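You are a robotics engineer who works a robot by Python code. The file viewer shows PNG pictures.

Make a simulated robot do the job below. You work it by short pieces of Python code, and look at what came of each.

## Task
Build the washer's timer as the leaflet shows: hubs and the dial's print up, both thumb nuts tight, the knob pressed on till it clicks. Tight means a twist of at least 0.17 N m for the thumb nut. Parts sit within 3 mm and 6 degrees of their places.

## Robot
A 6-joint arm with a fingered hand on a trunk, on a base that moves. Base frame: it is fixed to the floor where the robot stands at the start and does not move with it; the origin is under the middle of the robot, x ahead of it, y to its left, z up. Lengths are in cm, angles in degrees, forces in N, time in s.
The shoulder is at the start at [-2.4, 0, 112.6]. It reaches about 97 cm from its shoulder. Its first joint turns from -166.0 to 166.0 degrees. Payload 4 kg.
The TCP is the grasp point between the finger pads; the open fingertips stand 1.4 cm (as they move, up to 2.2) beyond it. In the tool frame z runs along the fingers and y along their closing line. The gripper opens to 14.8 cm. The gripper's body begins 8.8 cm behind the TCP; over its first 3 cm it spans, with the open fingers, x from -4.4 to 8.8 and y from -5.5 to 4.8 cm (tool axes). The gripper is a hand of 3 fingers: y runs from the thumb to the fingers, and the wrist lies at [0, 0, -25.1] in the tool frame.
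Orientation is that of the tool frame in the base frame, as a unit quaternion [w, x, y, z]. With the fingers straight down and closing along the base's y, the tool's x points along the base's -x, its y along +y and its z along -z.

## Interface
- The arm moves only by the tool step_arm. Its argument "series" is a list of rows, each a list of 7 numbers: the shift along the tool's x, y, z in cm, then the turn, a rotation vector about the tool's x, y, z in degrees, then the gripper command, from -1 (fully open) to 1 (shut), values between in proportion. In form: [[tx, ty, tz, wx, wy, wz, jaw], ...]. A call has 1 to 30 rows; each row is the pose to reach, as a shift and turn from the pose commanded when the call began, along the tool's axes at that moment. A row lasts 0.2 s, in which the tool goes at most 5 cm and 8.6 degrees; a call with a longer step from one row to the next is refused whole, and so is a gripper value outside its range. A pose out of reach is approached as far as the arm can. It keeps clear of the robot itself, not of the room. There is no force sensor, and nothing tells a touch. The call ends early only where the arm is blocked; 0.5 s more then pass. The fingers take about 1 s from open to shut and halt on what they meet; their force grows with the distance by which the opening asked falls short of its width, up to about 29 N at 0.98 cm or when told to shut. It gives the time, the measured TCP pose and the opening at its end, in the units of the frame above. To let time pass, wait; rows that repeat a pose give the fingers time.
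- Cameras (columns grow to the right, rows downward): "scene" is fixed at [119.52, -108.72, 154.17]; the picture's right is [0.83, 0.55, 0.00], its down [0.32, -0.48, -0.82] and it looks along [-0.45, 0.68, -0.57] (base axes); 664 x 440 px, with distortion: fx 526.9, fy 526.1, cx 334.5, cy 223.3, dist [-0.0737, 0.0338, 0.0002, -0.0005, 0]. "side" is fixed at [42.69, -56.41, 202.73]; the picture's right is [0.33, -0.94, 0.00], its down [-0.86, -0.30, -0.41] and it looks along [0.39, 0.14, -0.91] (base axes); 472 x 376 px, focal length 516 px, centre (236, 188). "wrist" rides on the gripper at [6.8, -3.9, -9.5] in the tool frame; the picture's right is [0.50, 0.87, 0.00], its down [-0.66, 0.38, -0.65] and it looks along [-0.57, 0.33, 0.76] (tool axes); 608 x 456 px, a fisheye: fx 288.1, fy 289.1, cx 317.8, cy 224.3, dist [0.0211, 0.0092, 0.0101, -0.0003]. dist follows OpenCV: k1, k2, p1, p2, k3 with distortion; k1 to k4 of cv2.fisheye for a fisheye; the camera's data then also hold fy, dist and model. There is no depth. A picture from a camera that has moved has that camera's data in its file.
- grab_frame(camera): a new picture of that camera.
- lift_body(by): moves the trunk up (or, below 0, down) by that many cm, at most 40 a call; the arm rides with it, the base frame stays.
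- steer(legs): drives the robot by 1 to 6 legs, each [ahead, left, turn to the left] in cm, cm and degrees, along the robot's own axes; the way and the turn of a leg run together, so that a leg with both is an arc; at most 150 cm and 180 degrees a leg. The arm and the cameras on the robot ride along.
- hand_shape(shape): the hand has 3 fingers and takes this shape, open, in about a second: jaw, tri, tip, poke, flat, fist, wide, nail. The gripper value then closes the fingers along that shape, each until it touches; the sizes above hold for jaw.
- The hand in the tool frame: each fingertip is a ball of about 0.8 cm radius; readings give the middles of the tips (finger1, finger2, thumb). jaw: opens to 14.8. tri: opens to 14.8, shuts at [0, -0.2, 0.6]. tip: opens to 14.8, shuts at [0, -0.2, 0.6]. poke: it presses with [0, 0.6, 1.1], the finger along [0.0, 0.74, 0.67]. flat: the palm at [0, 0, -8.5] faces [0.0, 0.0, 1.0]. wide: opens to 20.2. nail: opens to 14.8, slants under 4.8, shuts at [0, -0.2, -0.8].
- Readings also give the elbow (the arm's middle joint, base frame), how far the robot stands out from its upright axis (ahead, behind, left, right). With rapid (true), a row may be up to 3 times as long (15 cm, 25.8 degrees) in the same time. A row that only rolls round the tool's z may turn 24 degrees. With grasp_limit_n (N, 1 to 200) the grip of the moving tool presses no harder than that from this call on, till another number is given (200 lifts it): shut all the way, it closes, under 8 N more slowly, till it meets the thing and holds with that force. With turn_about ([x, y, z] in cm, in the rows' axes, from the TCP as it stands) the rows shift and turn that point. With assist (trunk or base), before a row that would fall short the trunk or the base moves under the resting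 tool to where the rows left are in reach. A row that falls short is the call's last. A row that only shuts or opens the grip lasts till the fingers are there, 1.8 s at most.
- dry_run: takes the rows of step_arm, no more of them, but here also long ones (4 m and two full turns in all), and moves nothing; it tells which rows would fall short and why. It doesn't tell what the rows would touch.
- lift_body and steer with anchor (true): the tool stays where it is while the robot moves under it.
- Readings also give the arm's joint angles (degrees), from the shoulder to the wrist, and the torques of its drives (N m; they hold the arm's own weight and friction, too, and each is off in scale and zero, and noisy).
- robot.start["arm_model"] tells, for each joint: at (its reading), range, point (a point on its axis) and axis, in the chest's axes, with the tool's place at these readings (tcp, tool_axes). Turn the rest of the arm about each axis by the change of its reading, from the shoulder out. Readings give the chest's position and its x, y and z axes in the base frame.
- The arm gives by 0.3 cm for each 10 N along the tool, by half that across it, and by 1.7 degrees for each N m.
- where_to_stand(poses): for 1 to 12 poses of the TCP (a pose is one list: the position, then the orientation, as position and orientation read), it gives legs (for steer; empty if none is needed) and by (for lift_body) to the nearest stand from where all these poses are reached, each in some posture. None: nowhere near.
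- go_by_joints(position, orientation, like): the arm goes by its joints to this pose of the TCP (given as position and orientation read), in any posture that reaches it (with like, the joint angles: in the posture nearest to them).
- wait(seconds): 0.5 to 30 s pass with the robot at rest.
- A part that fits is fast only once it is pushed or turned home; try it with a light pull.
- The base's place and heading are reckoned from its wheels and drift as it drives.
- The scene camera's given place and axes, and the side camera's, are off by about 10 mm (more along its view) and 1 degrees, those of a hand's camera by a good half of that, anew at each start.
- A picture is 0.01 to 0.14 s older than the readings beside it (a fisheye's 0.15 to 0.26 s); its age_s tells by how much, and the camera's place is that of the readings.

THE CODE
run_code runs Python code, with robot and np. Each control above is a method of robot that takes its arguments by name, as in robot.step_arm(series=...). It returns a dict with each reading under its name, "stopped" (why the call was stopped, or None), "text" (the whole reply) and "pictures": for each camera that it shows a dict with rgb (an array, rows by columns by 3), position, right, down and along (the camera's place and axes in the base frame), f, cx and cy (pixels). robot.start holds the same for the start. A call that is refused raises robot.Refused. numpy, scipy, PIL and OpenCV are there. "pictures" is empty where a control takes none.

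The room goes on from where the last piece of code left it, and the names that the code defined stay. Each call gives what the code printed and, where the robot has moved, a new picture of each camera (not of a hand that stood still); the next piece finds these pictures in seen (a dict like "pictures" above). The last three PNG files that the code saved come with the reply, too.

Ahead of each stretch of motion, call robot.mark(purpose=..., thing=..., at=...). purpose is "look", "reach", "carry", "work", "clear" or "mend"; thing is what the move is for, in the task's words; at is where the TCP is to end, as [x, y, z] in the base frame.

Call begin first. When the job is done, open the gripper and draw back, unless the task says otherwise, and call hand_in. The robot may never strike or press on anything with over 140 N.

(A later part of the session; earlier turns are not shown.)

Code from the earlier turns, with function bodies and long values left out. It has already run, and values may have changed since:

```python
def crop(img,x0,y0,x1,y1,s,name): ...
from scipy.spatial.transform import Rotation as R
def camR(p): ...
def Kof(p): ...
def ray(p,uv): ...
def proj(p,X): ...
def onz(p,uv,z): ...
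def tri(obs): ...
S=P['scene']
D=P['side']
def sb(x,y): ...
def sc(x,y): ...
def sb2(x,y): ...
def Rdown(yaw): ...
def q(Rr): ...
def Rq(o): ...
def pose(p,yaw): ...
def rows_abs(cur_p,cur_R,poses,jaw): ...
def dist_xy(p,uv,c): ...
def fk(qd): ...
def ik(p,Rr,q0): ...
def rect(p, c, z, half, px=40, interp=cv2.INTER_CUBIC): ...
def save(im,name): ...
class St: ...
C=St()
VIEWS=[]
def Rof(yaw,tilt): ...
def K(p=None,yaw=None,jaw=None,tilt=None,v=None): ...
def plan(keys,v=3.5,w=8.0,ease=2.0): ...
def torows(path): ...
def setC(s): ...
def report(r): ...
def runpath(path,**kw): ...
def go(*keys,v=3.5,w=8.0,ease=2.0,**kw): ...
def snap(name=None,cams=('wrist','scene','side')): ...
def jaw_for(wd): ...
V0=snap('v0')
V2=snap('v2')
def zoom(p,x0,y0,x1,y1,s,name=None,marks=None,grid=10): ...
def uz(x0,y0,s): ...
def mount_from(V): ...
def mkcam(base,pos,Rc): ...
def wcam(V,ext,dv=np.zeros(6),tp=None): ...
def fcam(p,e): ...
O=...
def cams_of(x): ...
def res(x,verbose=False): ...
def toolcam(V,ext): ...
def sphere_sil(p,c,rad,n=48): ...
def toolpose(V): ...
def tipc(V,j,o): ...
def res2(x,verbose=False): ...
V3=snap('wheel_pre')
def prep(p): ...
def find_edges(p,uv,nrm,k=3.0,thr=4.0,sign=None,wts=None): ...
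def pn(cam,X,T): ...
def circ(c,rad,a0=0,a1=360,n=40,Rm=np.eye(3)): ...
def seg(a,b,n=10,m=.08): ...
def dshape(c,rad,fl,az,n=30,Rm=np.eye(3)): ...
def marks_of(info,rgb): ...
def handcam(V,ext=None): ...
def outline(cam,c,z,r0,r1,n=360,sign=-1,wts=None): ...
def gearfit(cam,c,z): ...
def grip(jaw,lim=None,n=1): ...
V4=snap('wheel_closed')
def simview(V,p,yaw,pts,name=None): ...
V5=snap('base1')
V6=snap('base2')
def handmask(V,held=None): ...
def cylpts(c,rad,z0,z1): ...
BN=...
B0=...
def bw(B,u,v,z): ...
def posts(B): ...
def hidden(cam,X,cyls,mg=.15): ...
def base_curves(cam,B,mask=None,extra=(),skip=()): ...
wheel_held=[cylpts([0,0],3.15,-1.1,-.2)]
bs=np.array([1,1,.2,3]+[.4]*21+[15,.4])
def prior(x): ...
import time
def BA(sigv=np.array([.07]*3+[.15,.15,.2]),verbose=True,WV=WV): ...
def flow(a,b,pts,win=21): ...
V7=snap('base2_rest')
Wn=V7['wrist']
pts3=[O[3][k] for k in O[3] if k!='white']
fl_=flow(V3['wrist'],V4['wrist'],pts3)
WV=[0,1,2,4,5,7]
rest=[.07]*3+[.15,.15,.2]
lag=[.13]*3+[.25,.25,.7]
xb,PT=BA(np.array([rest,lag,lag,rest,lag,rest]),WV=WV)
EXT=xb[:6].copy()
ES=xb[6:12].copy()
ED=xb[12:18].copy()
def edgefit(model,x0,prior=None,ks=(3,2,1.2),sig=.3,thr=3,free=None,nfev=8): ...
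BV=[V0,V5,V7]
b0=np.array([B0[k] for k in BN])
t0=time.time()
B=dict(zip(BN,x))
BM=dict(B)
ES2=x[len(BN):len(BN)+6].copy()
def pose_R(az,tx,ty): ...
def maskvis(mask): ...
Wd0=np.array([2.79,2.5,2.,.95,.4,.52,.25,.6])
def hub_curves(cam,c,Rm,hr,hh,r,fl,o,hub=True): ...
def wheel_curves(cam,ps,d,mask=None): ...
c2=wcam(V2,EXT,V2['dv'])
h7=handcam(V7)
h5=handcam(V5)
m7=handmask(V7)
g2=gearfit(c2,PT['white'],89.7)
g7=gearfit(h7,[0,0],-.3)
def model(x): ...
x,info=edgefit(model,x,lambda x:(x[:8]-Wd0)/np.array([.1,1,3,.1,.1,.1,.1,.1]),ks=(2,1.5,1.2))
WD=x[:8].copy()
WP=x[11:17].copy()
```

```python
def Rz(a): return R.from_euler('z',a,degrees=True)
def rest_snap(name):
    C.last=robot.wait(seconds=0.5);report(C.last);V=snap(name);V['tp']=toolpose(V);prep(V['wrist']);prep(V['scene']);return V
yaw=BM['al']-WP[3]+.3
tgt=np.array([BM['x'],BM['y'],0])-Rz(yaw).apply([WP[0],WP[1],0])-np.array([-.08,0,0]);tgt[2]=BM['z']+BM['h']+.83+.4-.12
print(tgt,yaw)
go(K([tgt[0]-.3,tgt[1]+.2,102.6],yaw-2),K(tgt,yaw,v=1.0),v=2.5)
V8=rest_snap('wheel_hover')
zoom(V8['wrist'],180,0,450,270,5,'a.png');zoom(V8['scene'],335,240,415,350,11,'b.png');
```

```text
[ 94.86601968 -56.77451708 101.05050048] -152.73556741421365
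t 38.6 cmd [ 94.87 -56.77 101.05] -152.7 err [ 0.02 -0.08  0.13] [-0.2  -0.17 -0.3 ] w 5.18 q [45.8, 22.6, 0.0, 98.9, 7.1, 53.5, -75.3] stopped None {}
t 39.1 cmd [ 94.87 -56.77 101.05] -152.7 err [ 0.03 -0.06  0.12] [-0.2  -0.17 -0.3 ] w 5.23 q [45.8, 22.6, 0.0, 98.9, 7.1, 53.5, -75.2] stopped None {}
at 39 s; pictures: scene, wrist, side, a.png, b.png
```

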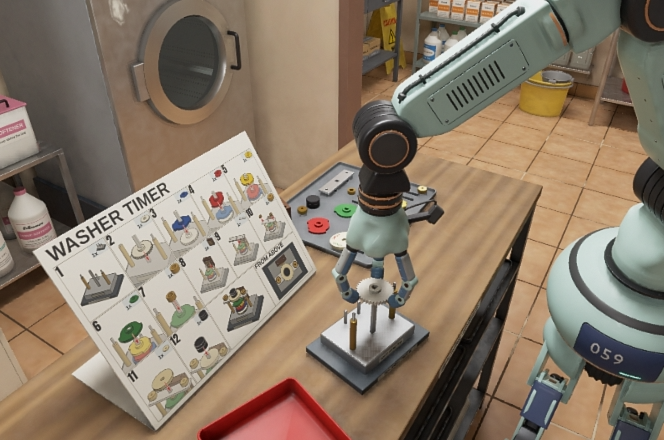

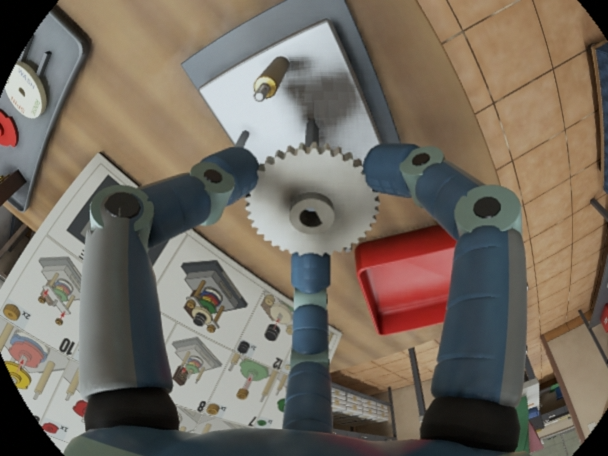

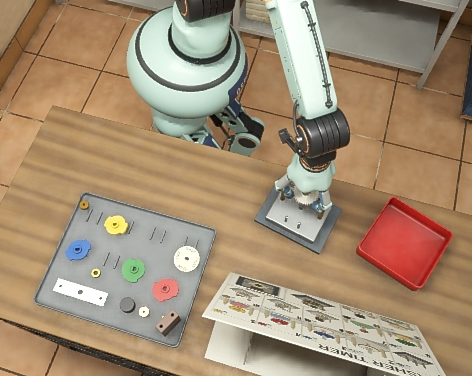

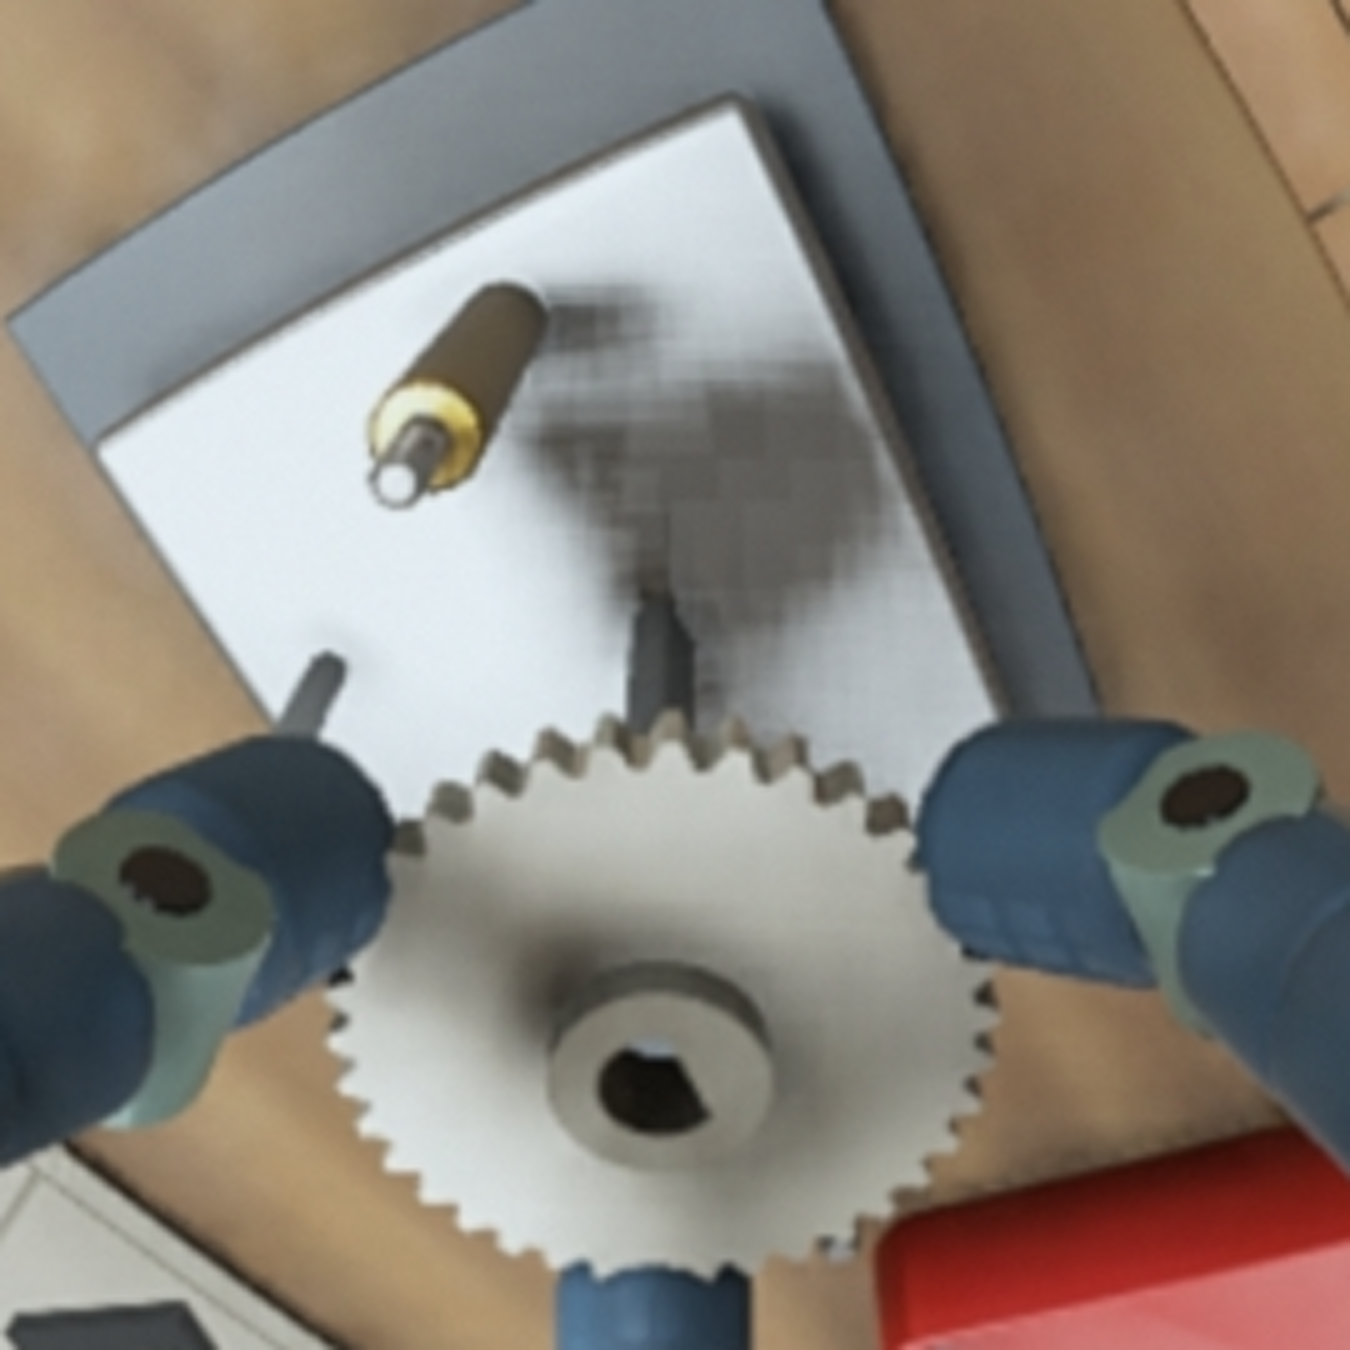

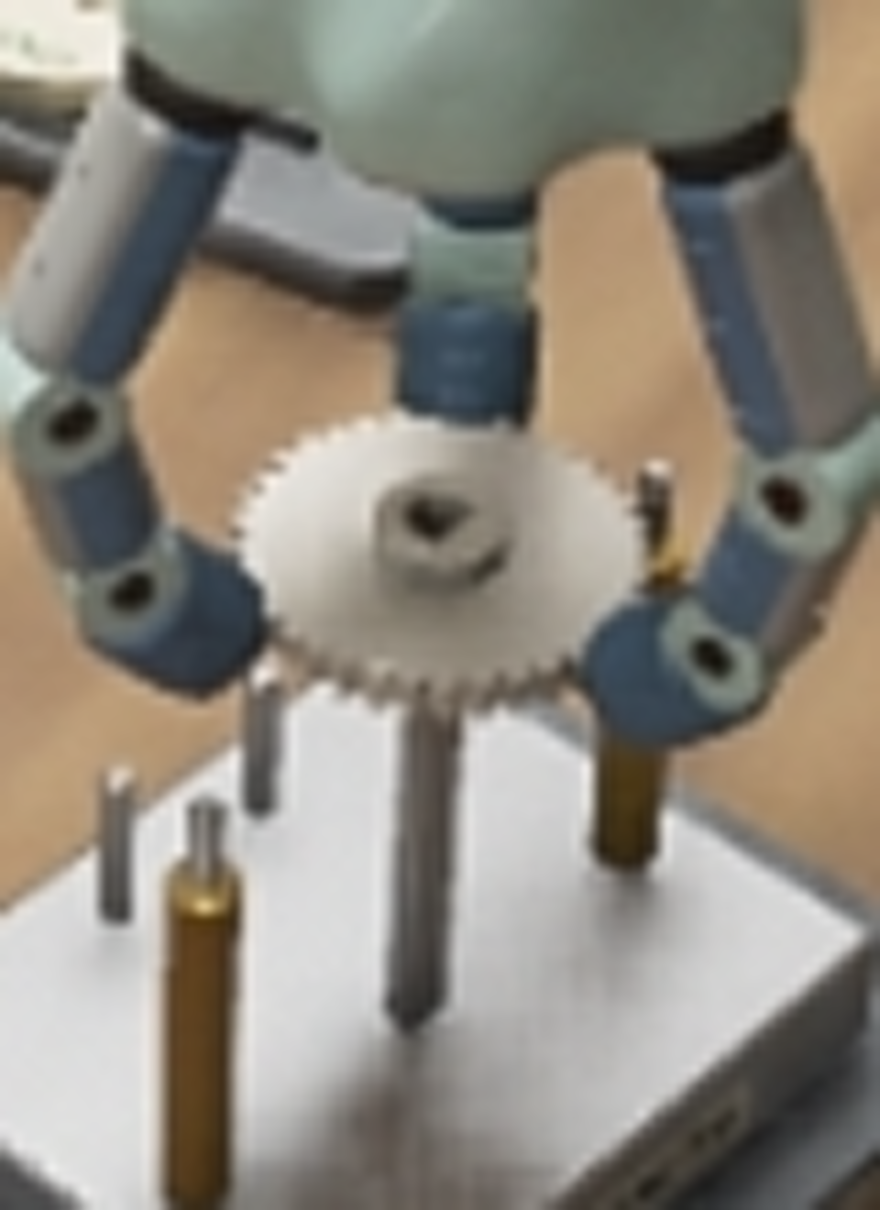

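```python
V8['mask']=handmask(V8,wheel_held);BV=[V0,V5,V7,V8];SIGV=np.array([rest,lag,rest,rest])
def bmodel(x):
    B=dict(zip(BN,x));n=len(BN);out=[]
    for i,V in enumerate(BV): out+=base_curves(wcam(V,EXT,x[n+6+6*i:n+12+6*i],V['tp']),B,V['mask'],extra=V.get('extra',()))
    return out+base_curves(fcam(S,x[n:n+6]),B)
def bprior(x):
    n=len(BN);B=dict(zip(BN,x));return np.r_[(x[:n]-b0)/bs,(x[n:n+6]-ES)/.5,(x[n+6:].reshape(-1,6)/SIGV).ravel(),(B['az']-B['al'])/.3,(B['vl']+B['vr'])/.01,B['pu']/.01]
x=np.r_[[BM[k] for k in BN],ES2,V0['dv'],V5['dv'],V7['dv'],np.zeros(6)]
x,info=edgefit(bmodel,x,bprior,ks=(4,3),free=range(len(x)-24,len(x)))
x,info=edgefit(bmodel,x,bprior,ks=(2,1.2));print(info['rms'],info['n'])
BM=dict(zip(BN,x));ES2=x[len(BN):len(BN)+6].copy();print({k:round(float(BM[k]),3) for k in BN});dvs=x[len(BN)+6:].reshape(-1,6);print(dvs.round(2))
for V,dv in zip(BV,dvs): V['dv']=dv.copy()
mk=marks_of(info,V8['wrist']['rgb'])
h8=handcam(V8);m8=handmask(V8)
wp,inf2=edgefit(lambda x:wheel_curves(h8,x,WD,m8),WP,ks=(2,1.2));print('wheel in hand',wp.round(3))
zoom(V8['wrist'],180,0,450,270,5,'a.png',mk+marks_of(inf2,V8['wrist']['rgb']))
def handpose(V): # pose of the levelled hand frame in the world, from the fitted camera
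    p,Rt=V['tp'];dv=V['dv'];return p+dv[:3],R.from_rotvec(dv[3:],degrees=True)*Rt*Rdown(0).inv()
def part_world(V,ps,dz=0):
    p,Rh=handpose(V);Rm=Rh*R.from_matrix(pose_R(*ps[3:6]));c=p+Rh.apply(ps[:3])+Rm.apply([0,0,dz]);ex=Rm.apply([1,0,0]);ez=Rm.apply([0,0,1])
    return c,np.degrees(np.arctan2(ex[1],ex[0])),np.degrees(ez[:2]),Rm
c,az,tl,Rm=part_world(V8,wp,-.6);print('hole bottom - shaft top',(c-bw(BM,0,0,BM['h'])).round(3),'az err',az-BM['az'],'tilt',tl.round(2))
print('hand - cmd',(handpose(V8)[0]-V8['p']).round(3))
sc8=fcam(V8['scene'],ES2);c0=part_world(V8,wp)[0]
def smodel(x):
    c=c0+x[:3];o={}
    return [(sc8,*circ(c,2.79+x[3],a,b,24),o) for a,b in [(140,215),(20,100)]]+[(sc8,*circ(c,2.79+x[3],-100,-25,16),dict(w=.5))]+hub_curves(sc8,c,Rm.as_matrix(),*WD[3:7],o)
xs,inf3=edgefit(smodel,np.zeros(4),lambda x:np.r_[x[:3]@sc8['along']/.02,x[3]/.1],ks=(1.5,1.));print('scene: right, down',xs[:3]@sc8['right'],xs[:3]@sc8['down'],xs[3])
zoom(V8['scene'],345,270,405,320,20,'b.png',marks_of(inf3,V8['scene']['rgb']));
```

```text
0.11898701241927362 1334
{'x': 94.84, 'y': -56.897, 'z': 91.333, 'al': -8.114, 'uf': 3.791, 'ub': -5.82, 'vl': 6.107, 'vr': -6.107, 'zf': -2.118, 'fuf': 5.431, 'fub': -6.918, 'fvl': 8.467, 'fvr': -8.488, 'pu': -0.005, 'pv': 4.833, 'pr': 0.526, 'ph': 6.185, 'sr': 0.244, 'sh': 7.497, 'qu': -4.626, 'qv': 1.629, 'qr': 0.273, 'qh': 2.346, 'r': 0.485, 'fl': 0.195, 'az': -8.1, 'h': 8.644}
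[[ 0.   -0.06  0.07  0.12 -0.09 -0.13]
 [-0.01  0.02 -0.01  0.12  0.31 -0.04]
 [-0.02  0.05 -0.01 -0.18  0.14 -0.02]
 [ 0.03  0.02 -0.04 -0.1   0.2   0.16]]
wheel in hand [-3.6000e-02  1.2200e-01 -2.0600e-01  1.4481e+02 -1.2100e-01 -4.6000e-01]
hole bottom - shaft top [ 0.088 -0.053  0.271] az err 0.05243218612550571 tilt [0.42 0.41]
hand - cmd [-0.021 -0.078  0.003]
scene: right, down -0.14409891543658712 0.08707508934020164 0.008492279533615064
at 39 s; pictures: a.png, b.png
```

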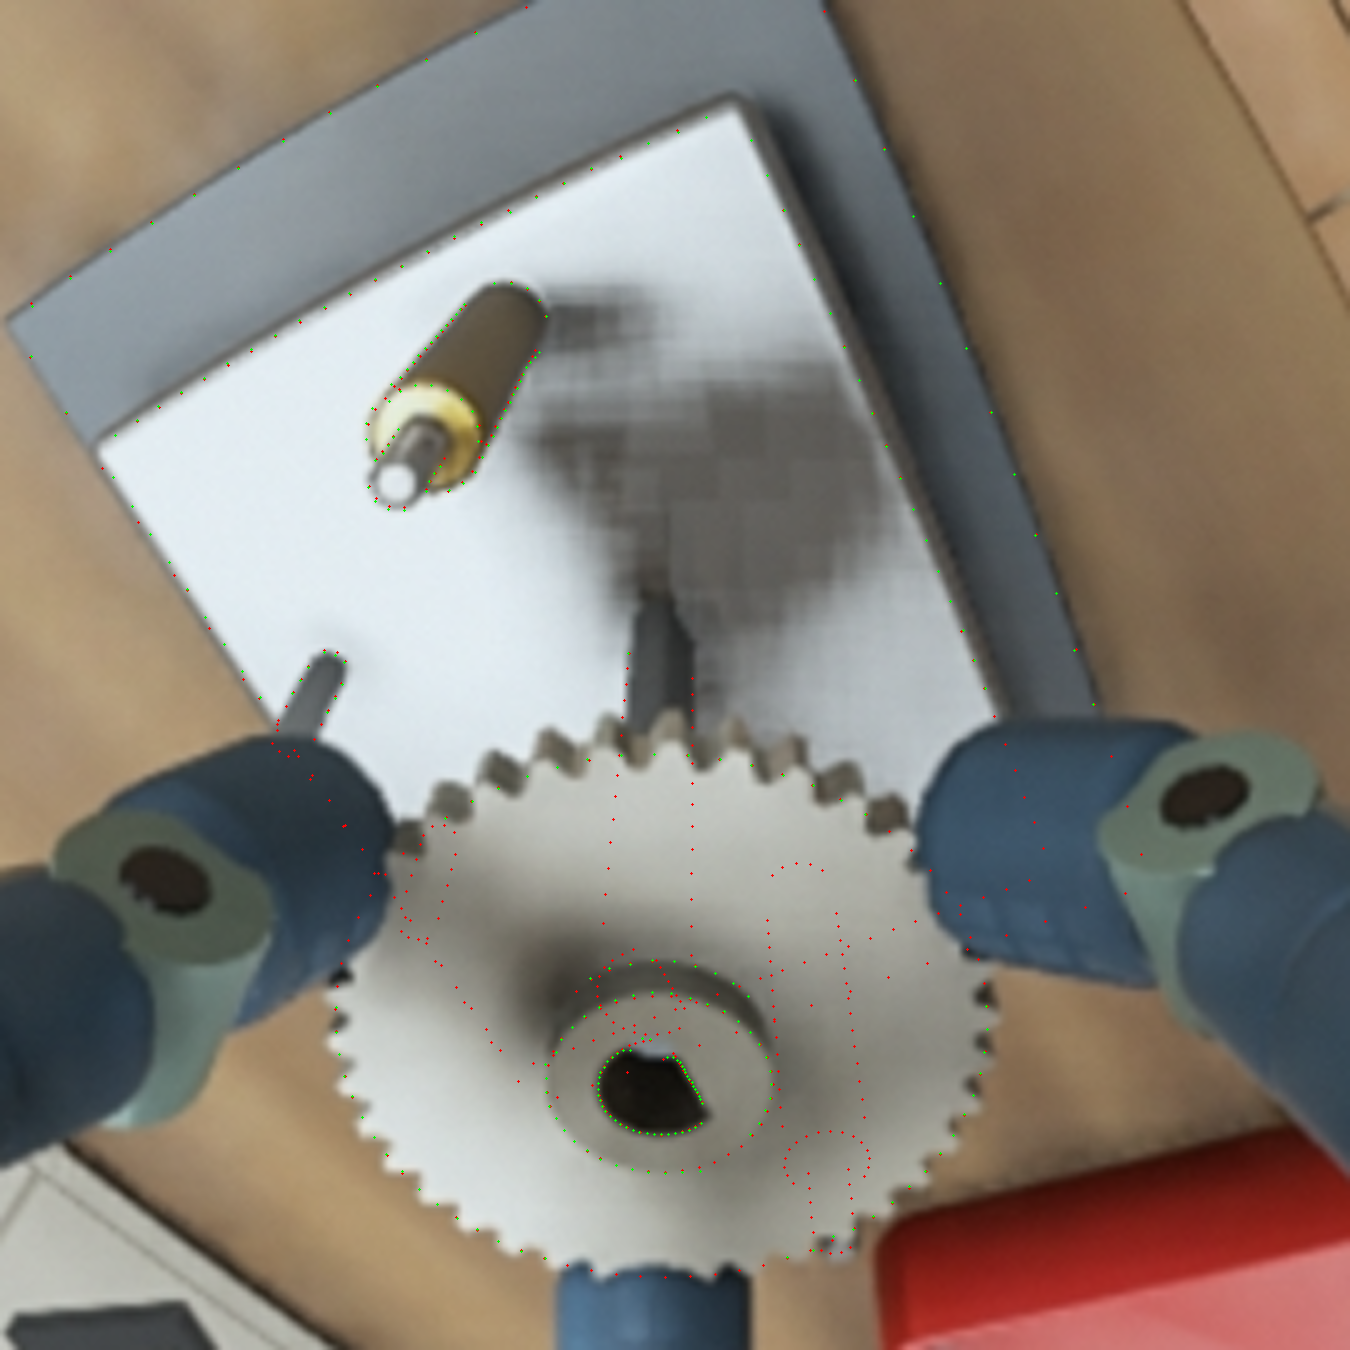

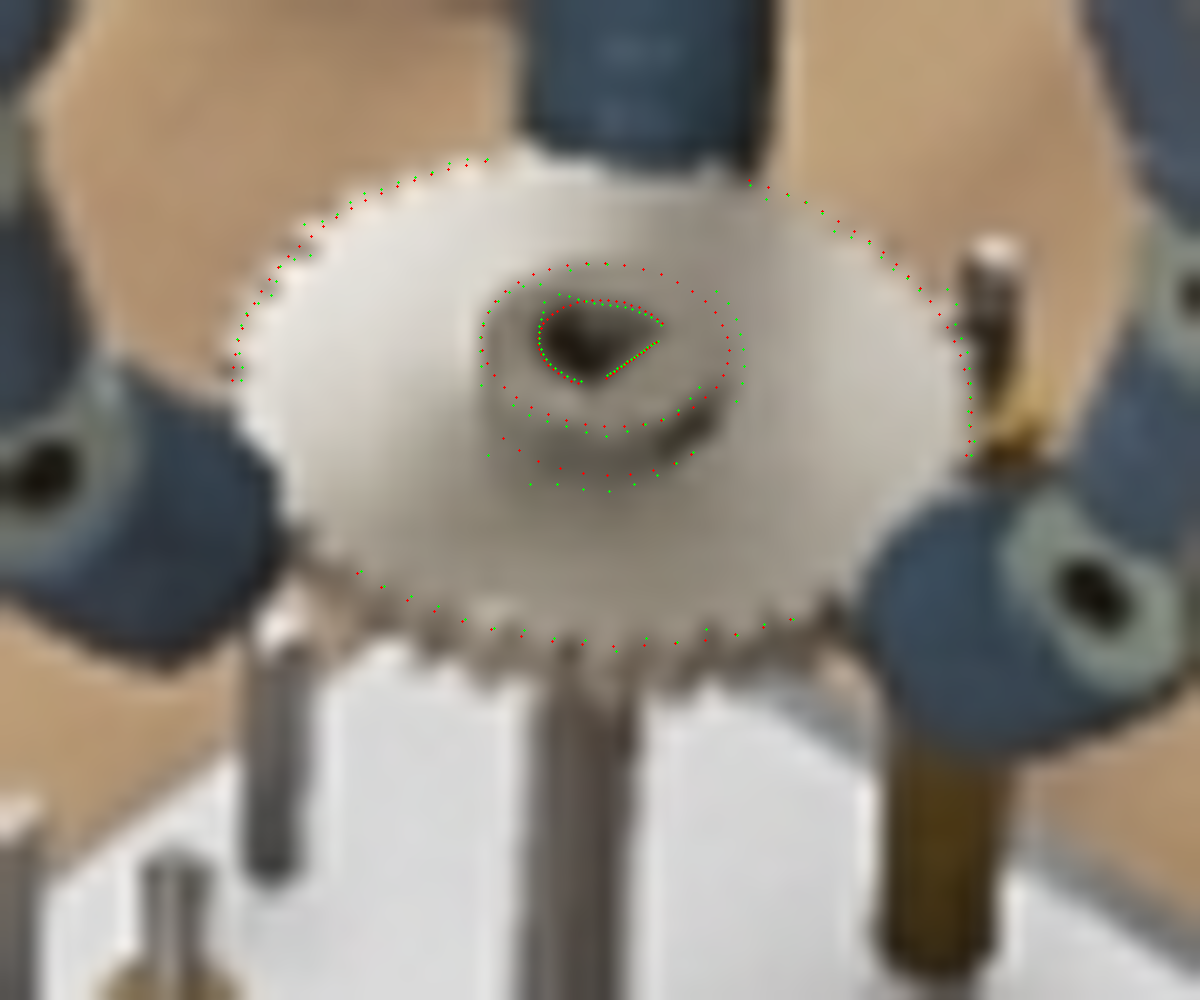

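```python
# side camera against the base model
xd,infd=edgefit(lambda e:base_curves(fcam(D,e),BM),ED,lambda e:(e-ED)/.5,ks=(1.5,1.));ED2=xd;print(xd.round(2),infd['rms'])
c8=wcam(V8,EXT,V8['dv'],V8['tp']);sd8=fcam(V8['side'],ED2)
def scaled(d,s): return np.array(d)*np.array([s,1,1,s,s,s,s,s])
def jmodel(x):
    d=scaled(WD,x[6]);c=x[:3];Rm=pose_R(*x[3:6])
    out=wheel_curves(c8,x[:6],d,m8)
    out+=[(sc8,*circ(c,d[0]+x[7],a,b,24),{}) for a,b in [(140,215),(20,100)]]+[(sc8,*circ(c,d[0]+x[7],-100,-25,16),dict(w=.4))]+hub_curves(sc8,c,Rm,*d[3:7],{})[:1]
    return out
xj,infj=edgefit(jmodel,np.r_[c0,az,0,0,1,0],lambda x:np.r_[(x[6]-1)/.02,x[7]/.1],ks=(2,1.5,1.));print(xj.round(3),infj['sd'].round(3))
print('hole bottom - shaft top',(xj[:3]+pose_R(*xj[3:6])@[0,0,-.6]-bw(BM,0,0,BM['h'])).round(3))
zoom(V8['scene'],345,270,405,320,20,'b.png',marks_of(infj,V8['scene']['rgb']));
zoom(V8['side'],270,170,340,240,16,'a.png',[(proj(sd8,circ(xj[:3],2.8)[0]),(255,0,0)),(proj(sd8,circ(c0,2.8)[0]),(0,0,255))]);
```

```text
[ 5.51 -3.01  0.25 -0.    0.55  2.14] 0.1718185094515084
[ 9.48740e+01 -5.70270e+01  1.00723e+02 -8.06600e+00 -3.46000e-01
  4.43000e-01  1.01300e+00 -3.40000e-02] [0.005 0.006 0.009 0.105 0.22  0.213 0.002 0.011]
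hole bottom - shaft top [ 0.03  -0.134  0.146]
at 39 s; pictures: b.png, a.png
```

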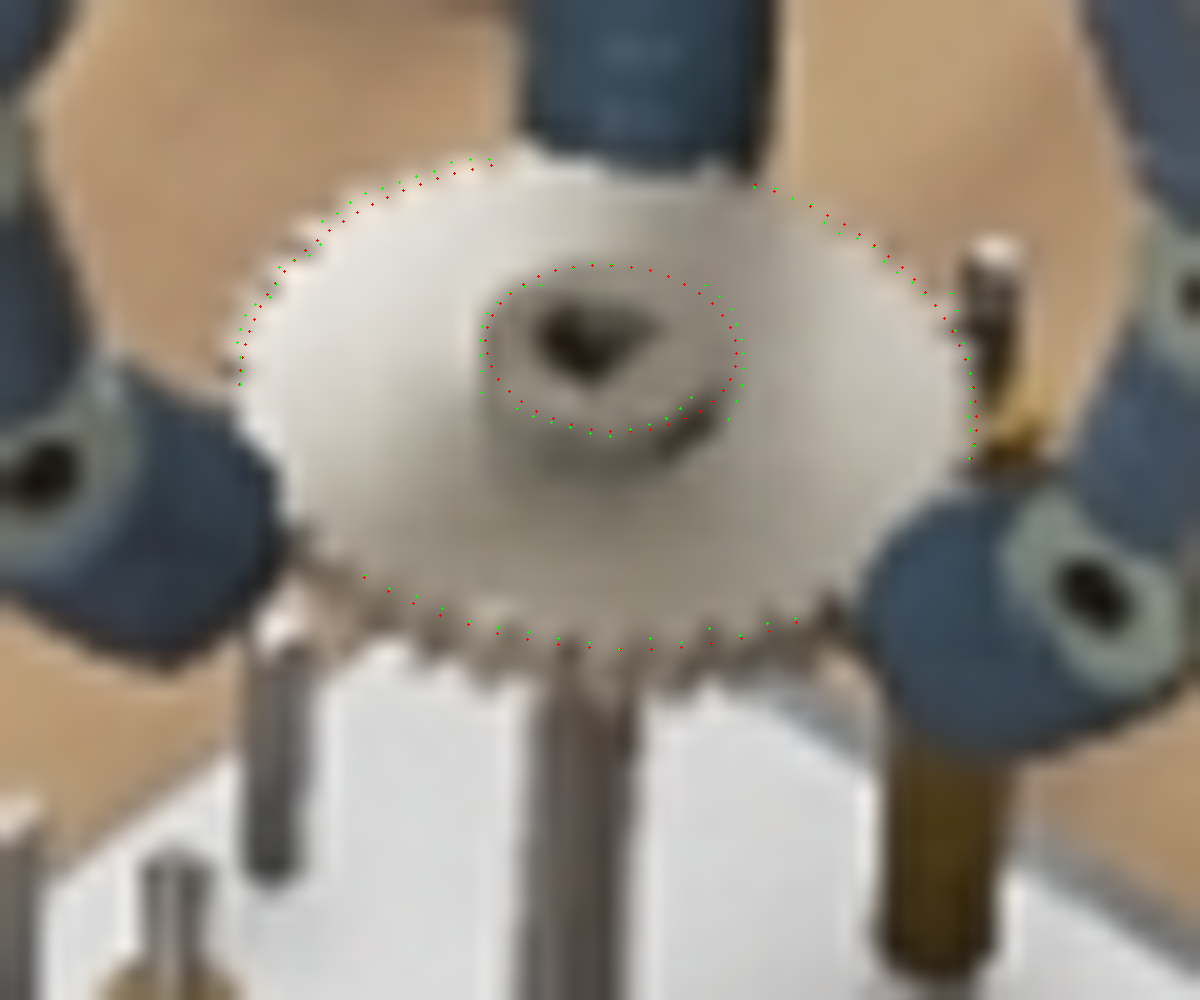

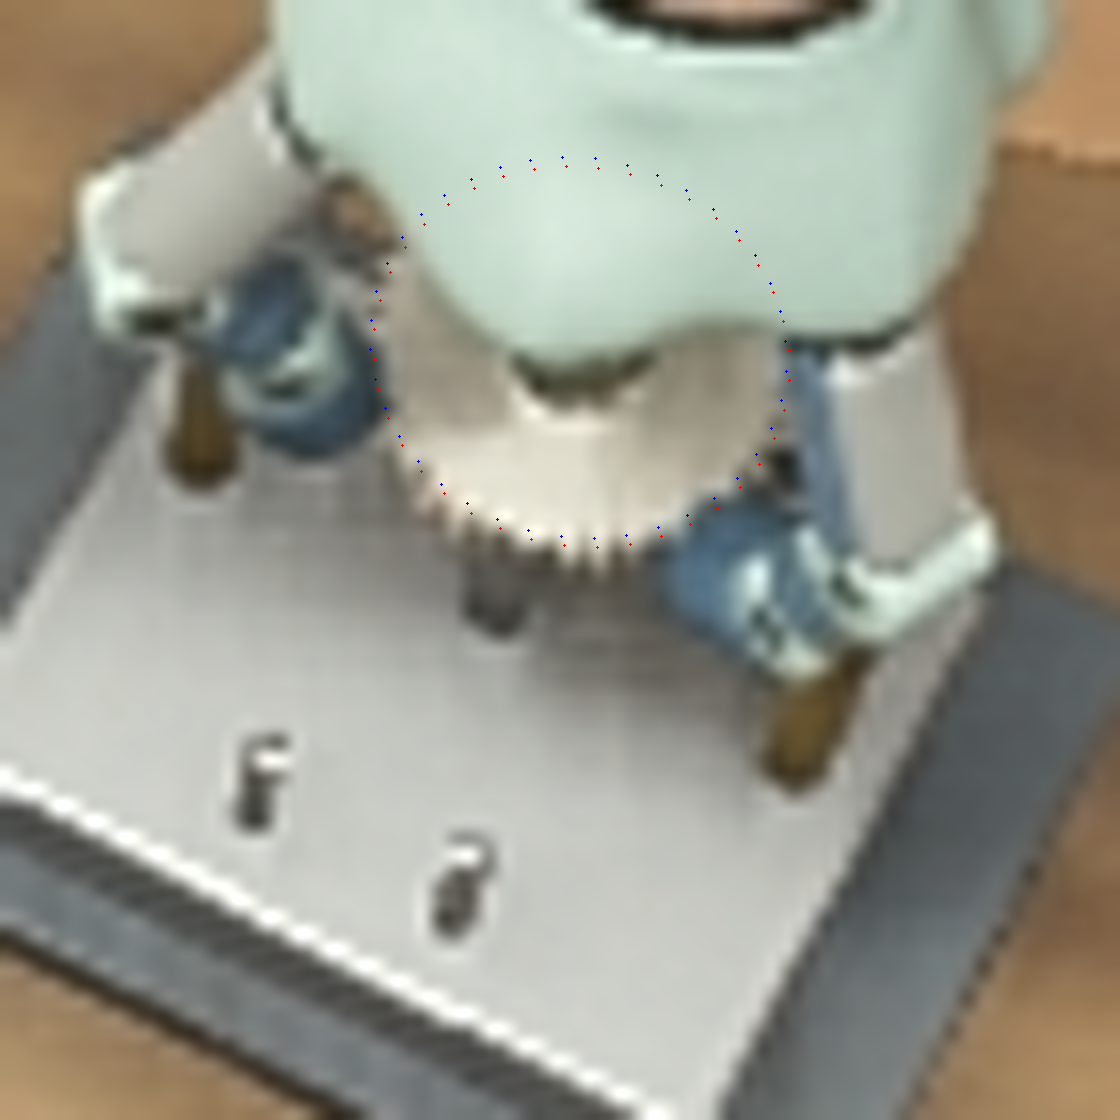

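```python
WD=scaled(WD,1.014)
def locate(V,held,extra=(),ks=(4,2,1.2),dv0=None,skip=()):
    V['mask']=handmask(V,held);V['extra']=extra
    dv,inf=edgefit(lambda d:base_curves(wcam(V,EXT,d,V['tp']),BM,V['mask'],extra,skip),np.zeros(6) if dv0 is None else dv0,lambda d:d/np.array([.1,.1,.1,.2,.2,.3]),ks=ks)
    V['dv']=dv;V['binfo']=inf;print('dv',dv.round(2),'rms',round(inf['rms'],3),inf['n'],'hand-cmd',(handpose(V)[0]-V['p']).round(3),(handpose(V)[1]*(V['R']*Rdown(0).inv()).inv()).as_rotvec(degrees=True).round(2));return inf
def check_wheel(V,ps0):
    locate(V,wheel_held);h=handcam(V);m=handmask(V)
    ps,inf=edgefit(lambda x:wheel_curves(h,x,WD,m),ps0,ks=(3,2,1.2));c,az,tl,Rm=part_world(V,ps,-.6)
    print('in hand',np.round(ps,3).tolist(),'\nbottom - shaft top',(c-bw(BM,0,0,BM['h'])).round(3),'az err',round(az-BM['az'],2),'tilt',tl.round(2));return ps
WP=check_wheel(V8,wp)
p=C.p+[-.035,.14,0]
go(K(p,v=.2),K(p+[0,0,-.4],v=.15),ease=1)
V9=rest_snap('wheel_try');ps=check_wheel(V9,WP);print(C.last['fingertips'],C.last['joint torques'],V8['r']['joint torques'])
zoom(V9['wrist'],240,140,385,262,8,'a.png');
```

```text
dv [ 0.03  0.02 -0.05 -0.09  0.22  0.18] rms 0.139 147 hand-cmd [-0.019 -0.079  0.001] [-0.3  -0.03 -0.1 ]
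in hand [0.059, 0.171, -0.341, 144.809, -0.122, -0.46] 
bottom - shaft top [ 0.029 -0.142  0.134] az err 0.07 tilt [0.44 0.4 ]
t 40.3 cmd [ 94.83 -56.63 100.65] -152.7 err [ 0.08 -0.1   0.04] [-0.17 -0.28 -0.3 ] w 5.23 q [45.8, 22.8, 0.0, 99.3, 7.2, 52.9, -75.4] stopped None {}
t 40.8 cmd [ 94.83 -56.63 100.65] -152.7 err [ 0.08 -0.1   0.05] [-0.2  -0.17 -0.3 ] w 5.23 q [45.8, 22.7, 0.0, 99.3, 7.2, 52.9, -75.4] stopped None {}
dv [ 0.    0.02  0.01 -0.12  0.19  0.15] rms 0.159 148 hand-cmd [ 0.031 -0.092  0.057] [-0.33 -0.04 -0.15]
in hand [0.048, 0.174, -0.338, 145.231, -0.177, -0.577] 
bottom - shaft top [ 0.053 -0.013 -0.206] az err 0.45 tilt [0.56 0.43]
[[2.82, 1.59, 0.51], [-2.9, 1.72, 0.49], [0.06, -3.24, 0.55]] [2.41, -16.91, 0.68, -6.51, -0.18, 0.06, 0.16] [2.82, -16.88, 0.71, -6.46, -0.19, 0.06, 0.14]
at 41 s; pictures: scene, wrist, side, a.png
```

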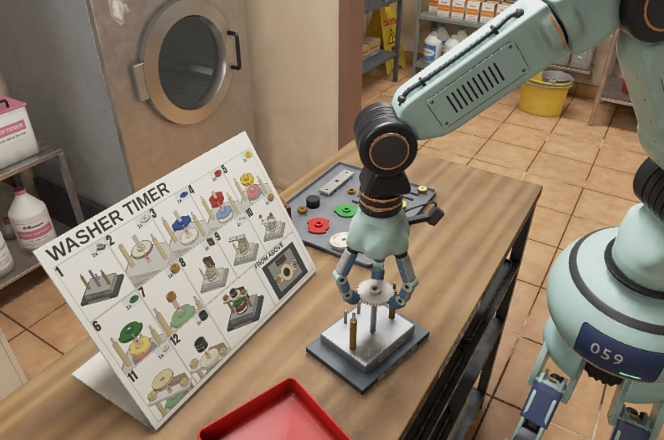

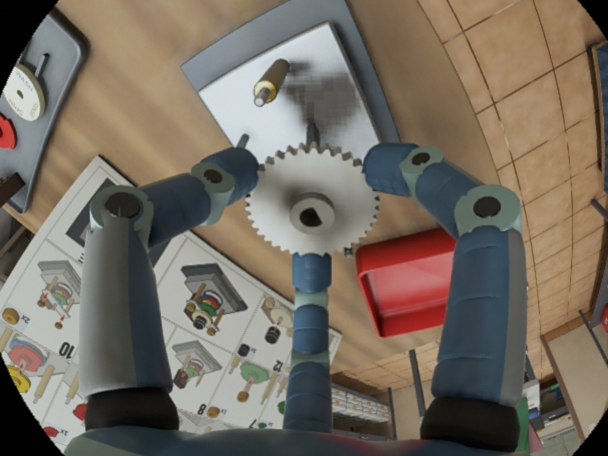

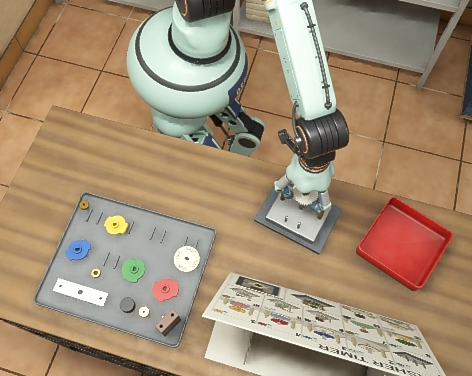

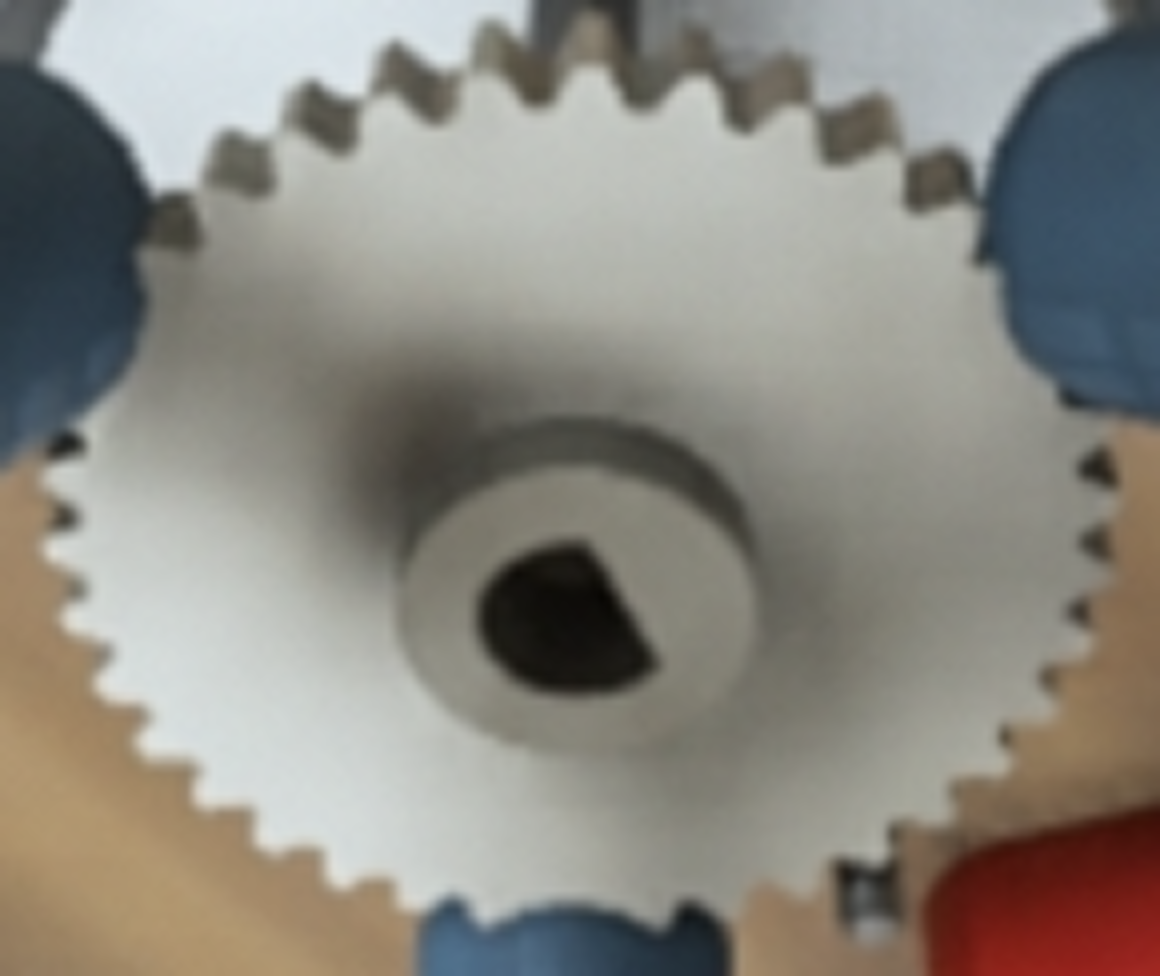

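```python
go(K(C.p+[-.03,0.01,-1.3],v=.4),ease=1)
V10=rest_snap('wheel_on');ps=check_wheel(V10,ps);print(C.last['fingertips'],C.last['joint torques'])
zoom(V10['wrist'],240,140,385,262,8,'a.png');
```

```text
t 42.1 cmd [ 94.8  -56.62  99.35] -152.7 err [0.1  0.09 0.06] [-0.17 -0.28 -0.3 ] w 5.23 q [45.8, 23.8, 0.0, 100.2, 7.4, 51.0, -75.6] stopped None {}
t 42.6 cmd [ 94.8  -56.62  99.35] -152.7 err [0.1  0.09 0.06] [-0.2  -0.17 -0.3 ] w 5.23 q [45.8, 23.8, 0.0, 100.2, 7.3, 51.0, -75.6] stopped None {}
dv [ 0.   -0.01 -0.06 -0.26  0.13  0.06] rms 0.204 155 hand-cmd [ 0.011 -0.021 -0.044] [-0.41 -0.09 -0.19]
in hand [0.075, 0.204, -0.35, 144.266, -0.27, -0.445] 
bottom - shaft top [-0.004  0.029 -1.619] az err -0.56 tilt [0.43 0.37]
[[2.82, 1.59, 0.51], [-3.02, 1.69, 0.51], [0.06, -3.24, 0.55]] [2.76, -17.0, 0.56, -6.39, -0.36, -0.07, 0.15]
at 43 s; pictures: scene, wrist, side, a.png
```

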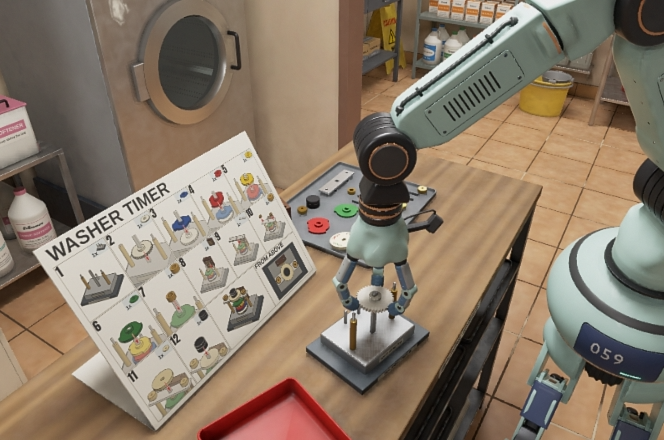

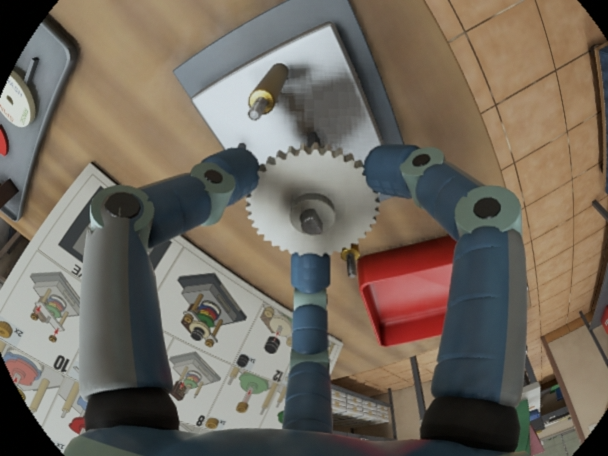

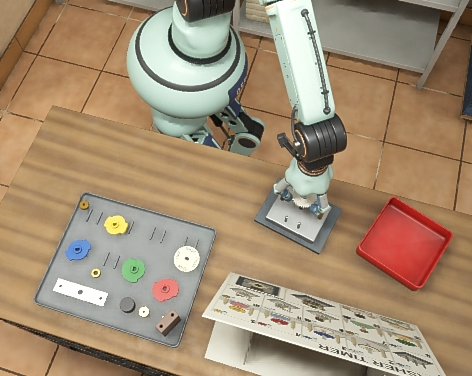

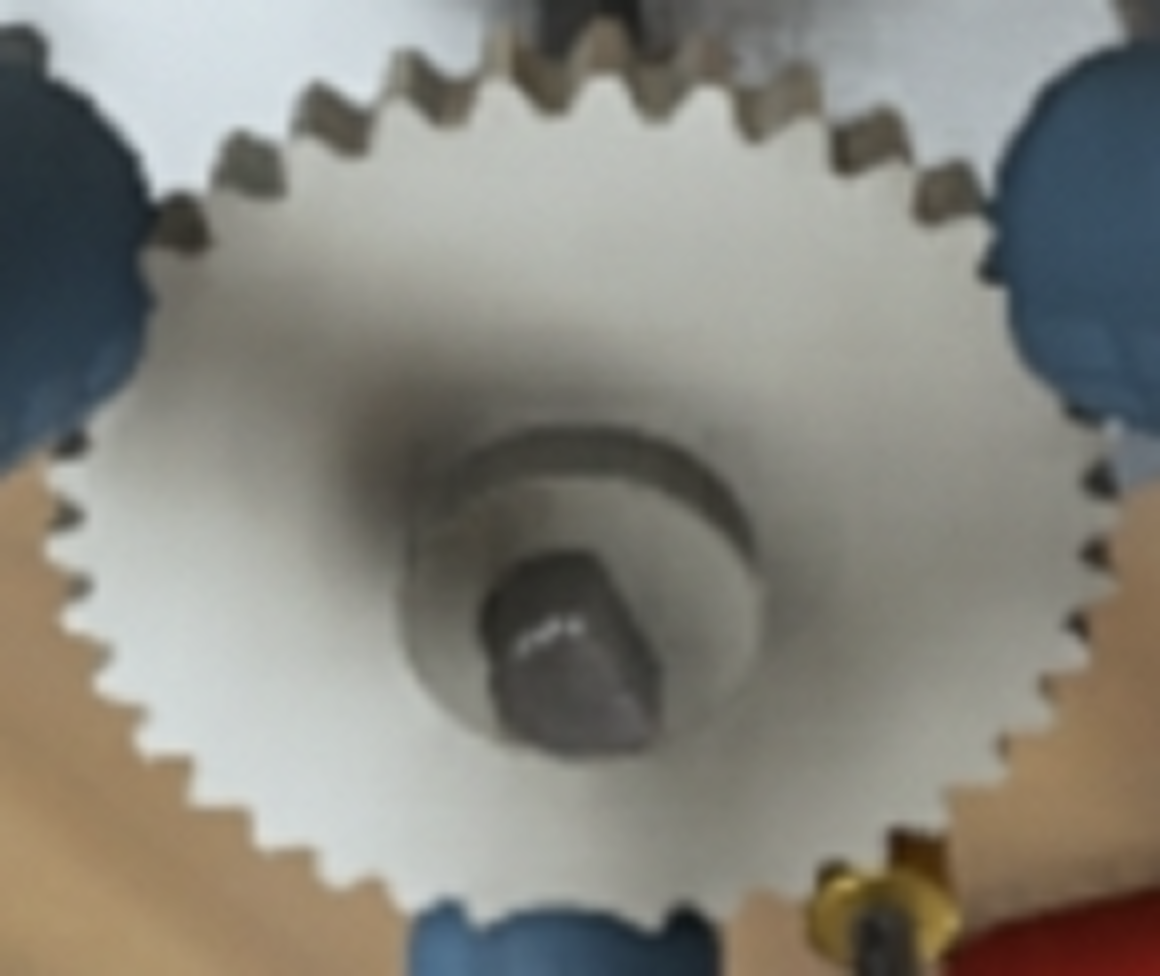

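```python
go(K([C.p[0]+.02,C.p[1]-.06,92.8],v=1.2),ease=2)
V11=rest_snap('wheel_down');ps=check_wheel(V11,ps);print(C.last['fingertips'],C.last['joint torques'])
zoom(V11['wrist'],150,40,480,370,4,'a.png');zoom(V11['scene'],325,260,425,380,10,'b.png');
```

```text
t 44.5 cmd [ 94.82 -56.68  92.8 ] -152.7 err [-0.01 -0.12  0.22] [-0.28 -0.3  -0.3 ] w 5.24 q [44.9, 29.8, 0.0, 102.3, 8.3, 42.9, -76.2] stopped None {}
t 45.0 cmd [ 94.82 -56.68  92.8 ] -152.7 err [-0.01 -0.12  0.22] [-0.28 -0.3  -0.3 ] w 5.27 q [44.9, 29.8, 0.0, 102.3, 8.3, 42.9, -76.3] stopped None {}
dv [-0.07 -0.06 -0.04 -0.02  0.05 -0.04] rms 0.253 184 hand-cmd [-0.044 -0.166  0.138] [-0.3  -0.25 -0.31]
in hand [0.022, 0.139, -0.324, 144.898, 0.156, -0.485] 
bottom - shaft top [-0.02  -0.096 -7.963] az err -0.05 tilt [0.11 0.65]
[[2.82, 1.59, 0.51], [-2.88, 1.72, 0.48], [0.06, -3.24, 0.55]] [1.49, -17.01, 0.79, -5.77, 0.21, -0.46, 0.14]
at 45 s; pictures: scene, wrist, side, a.png, b.png
```

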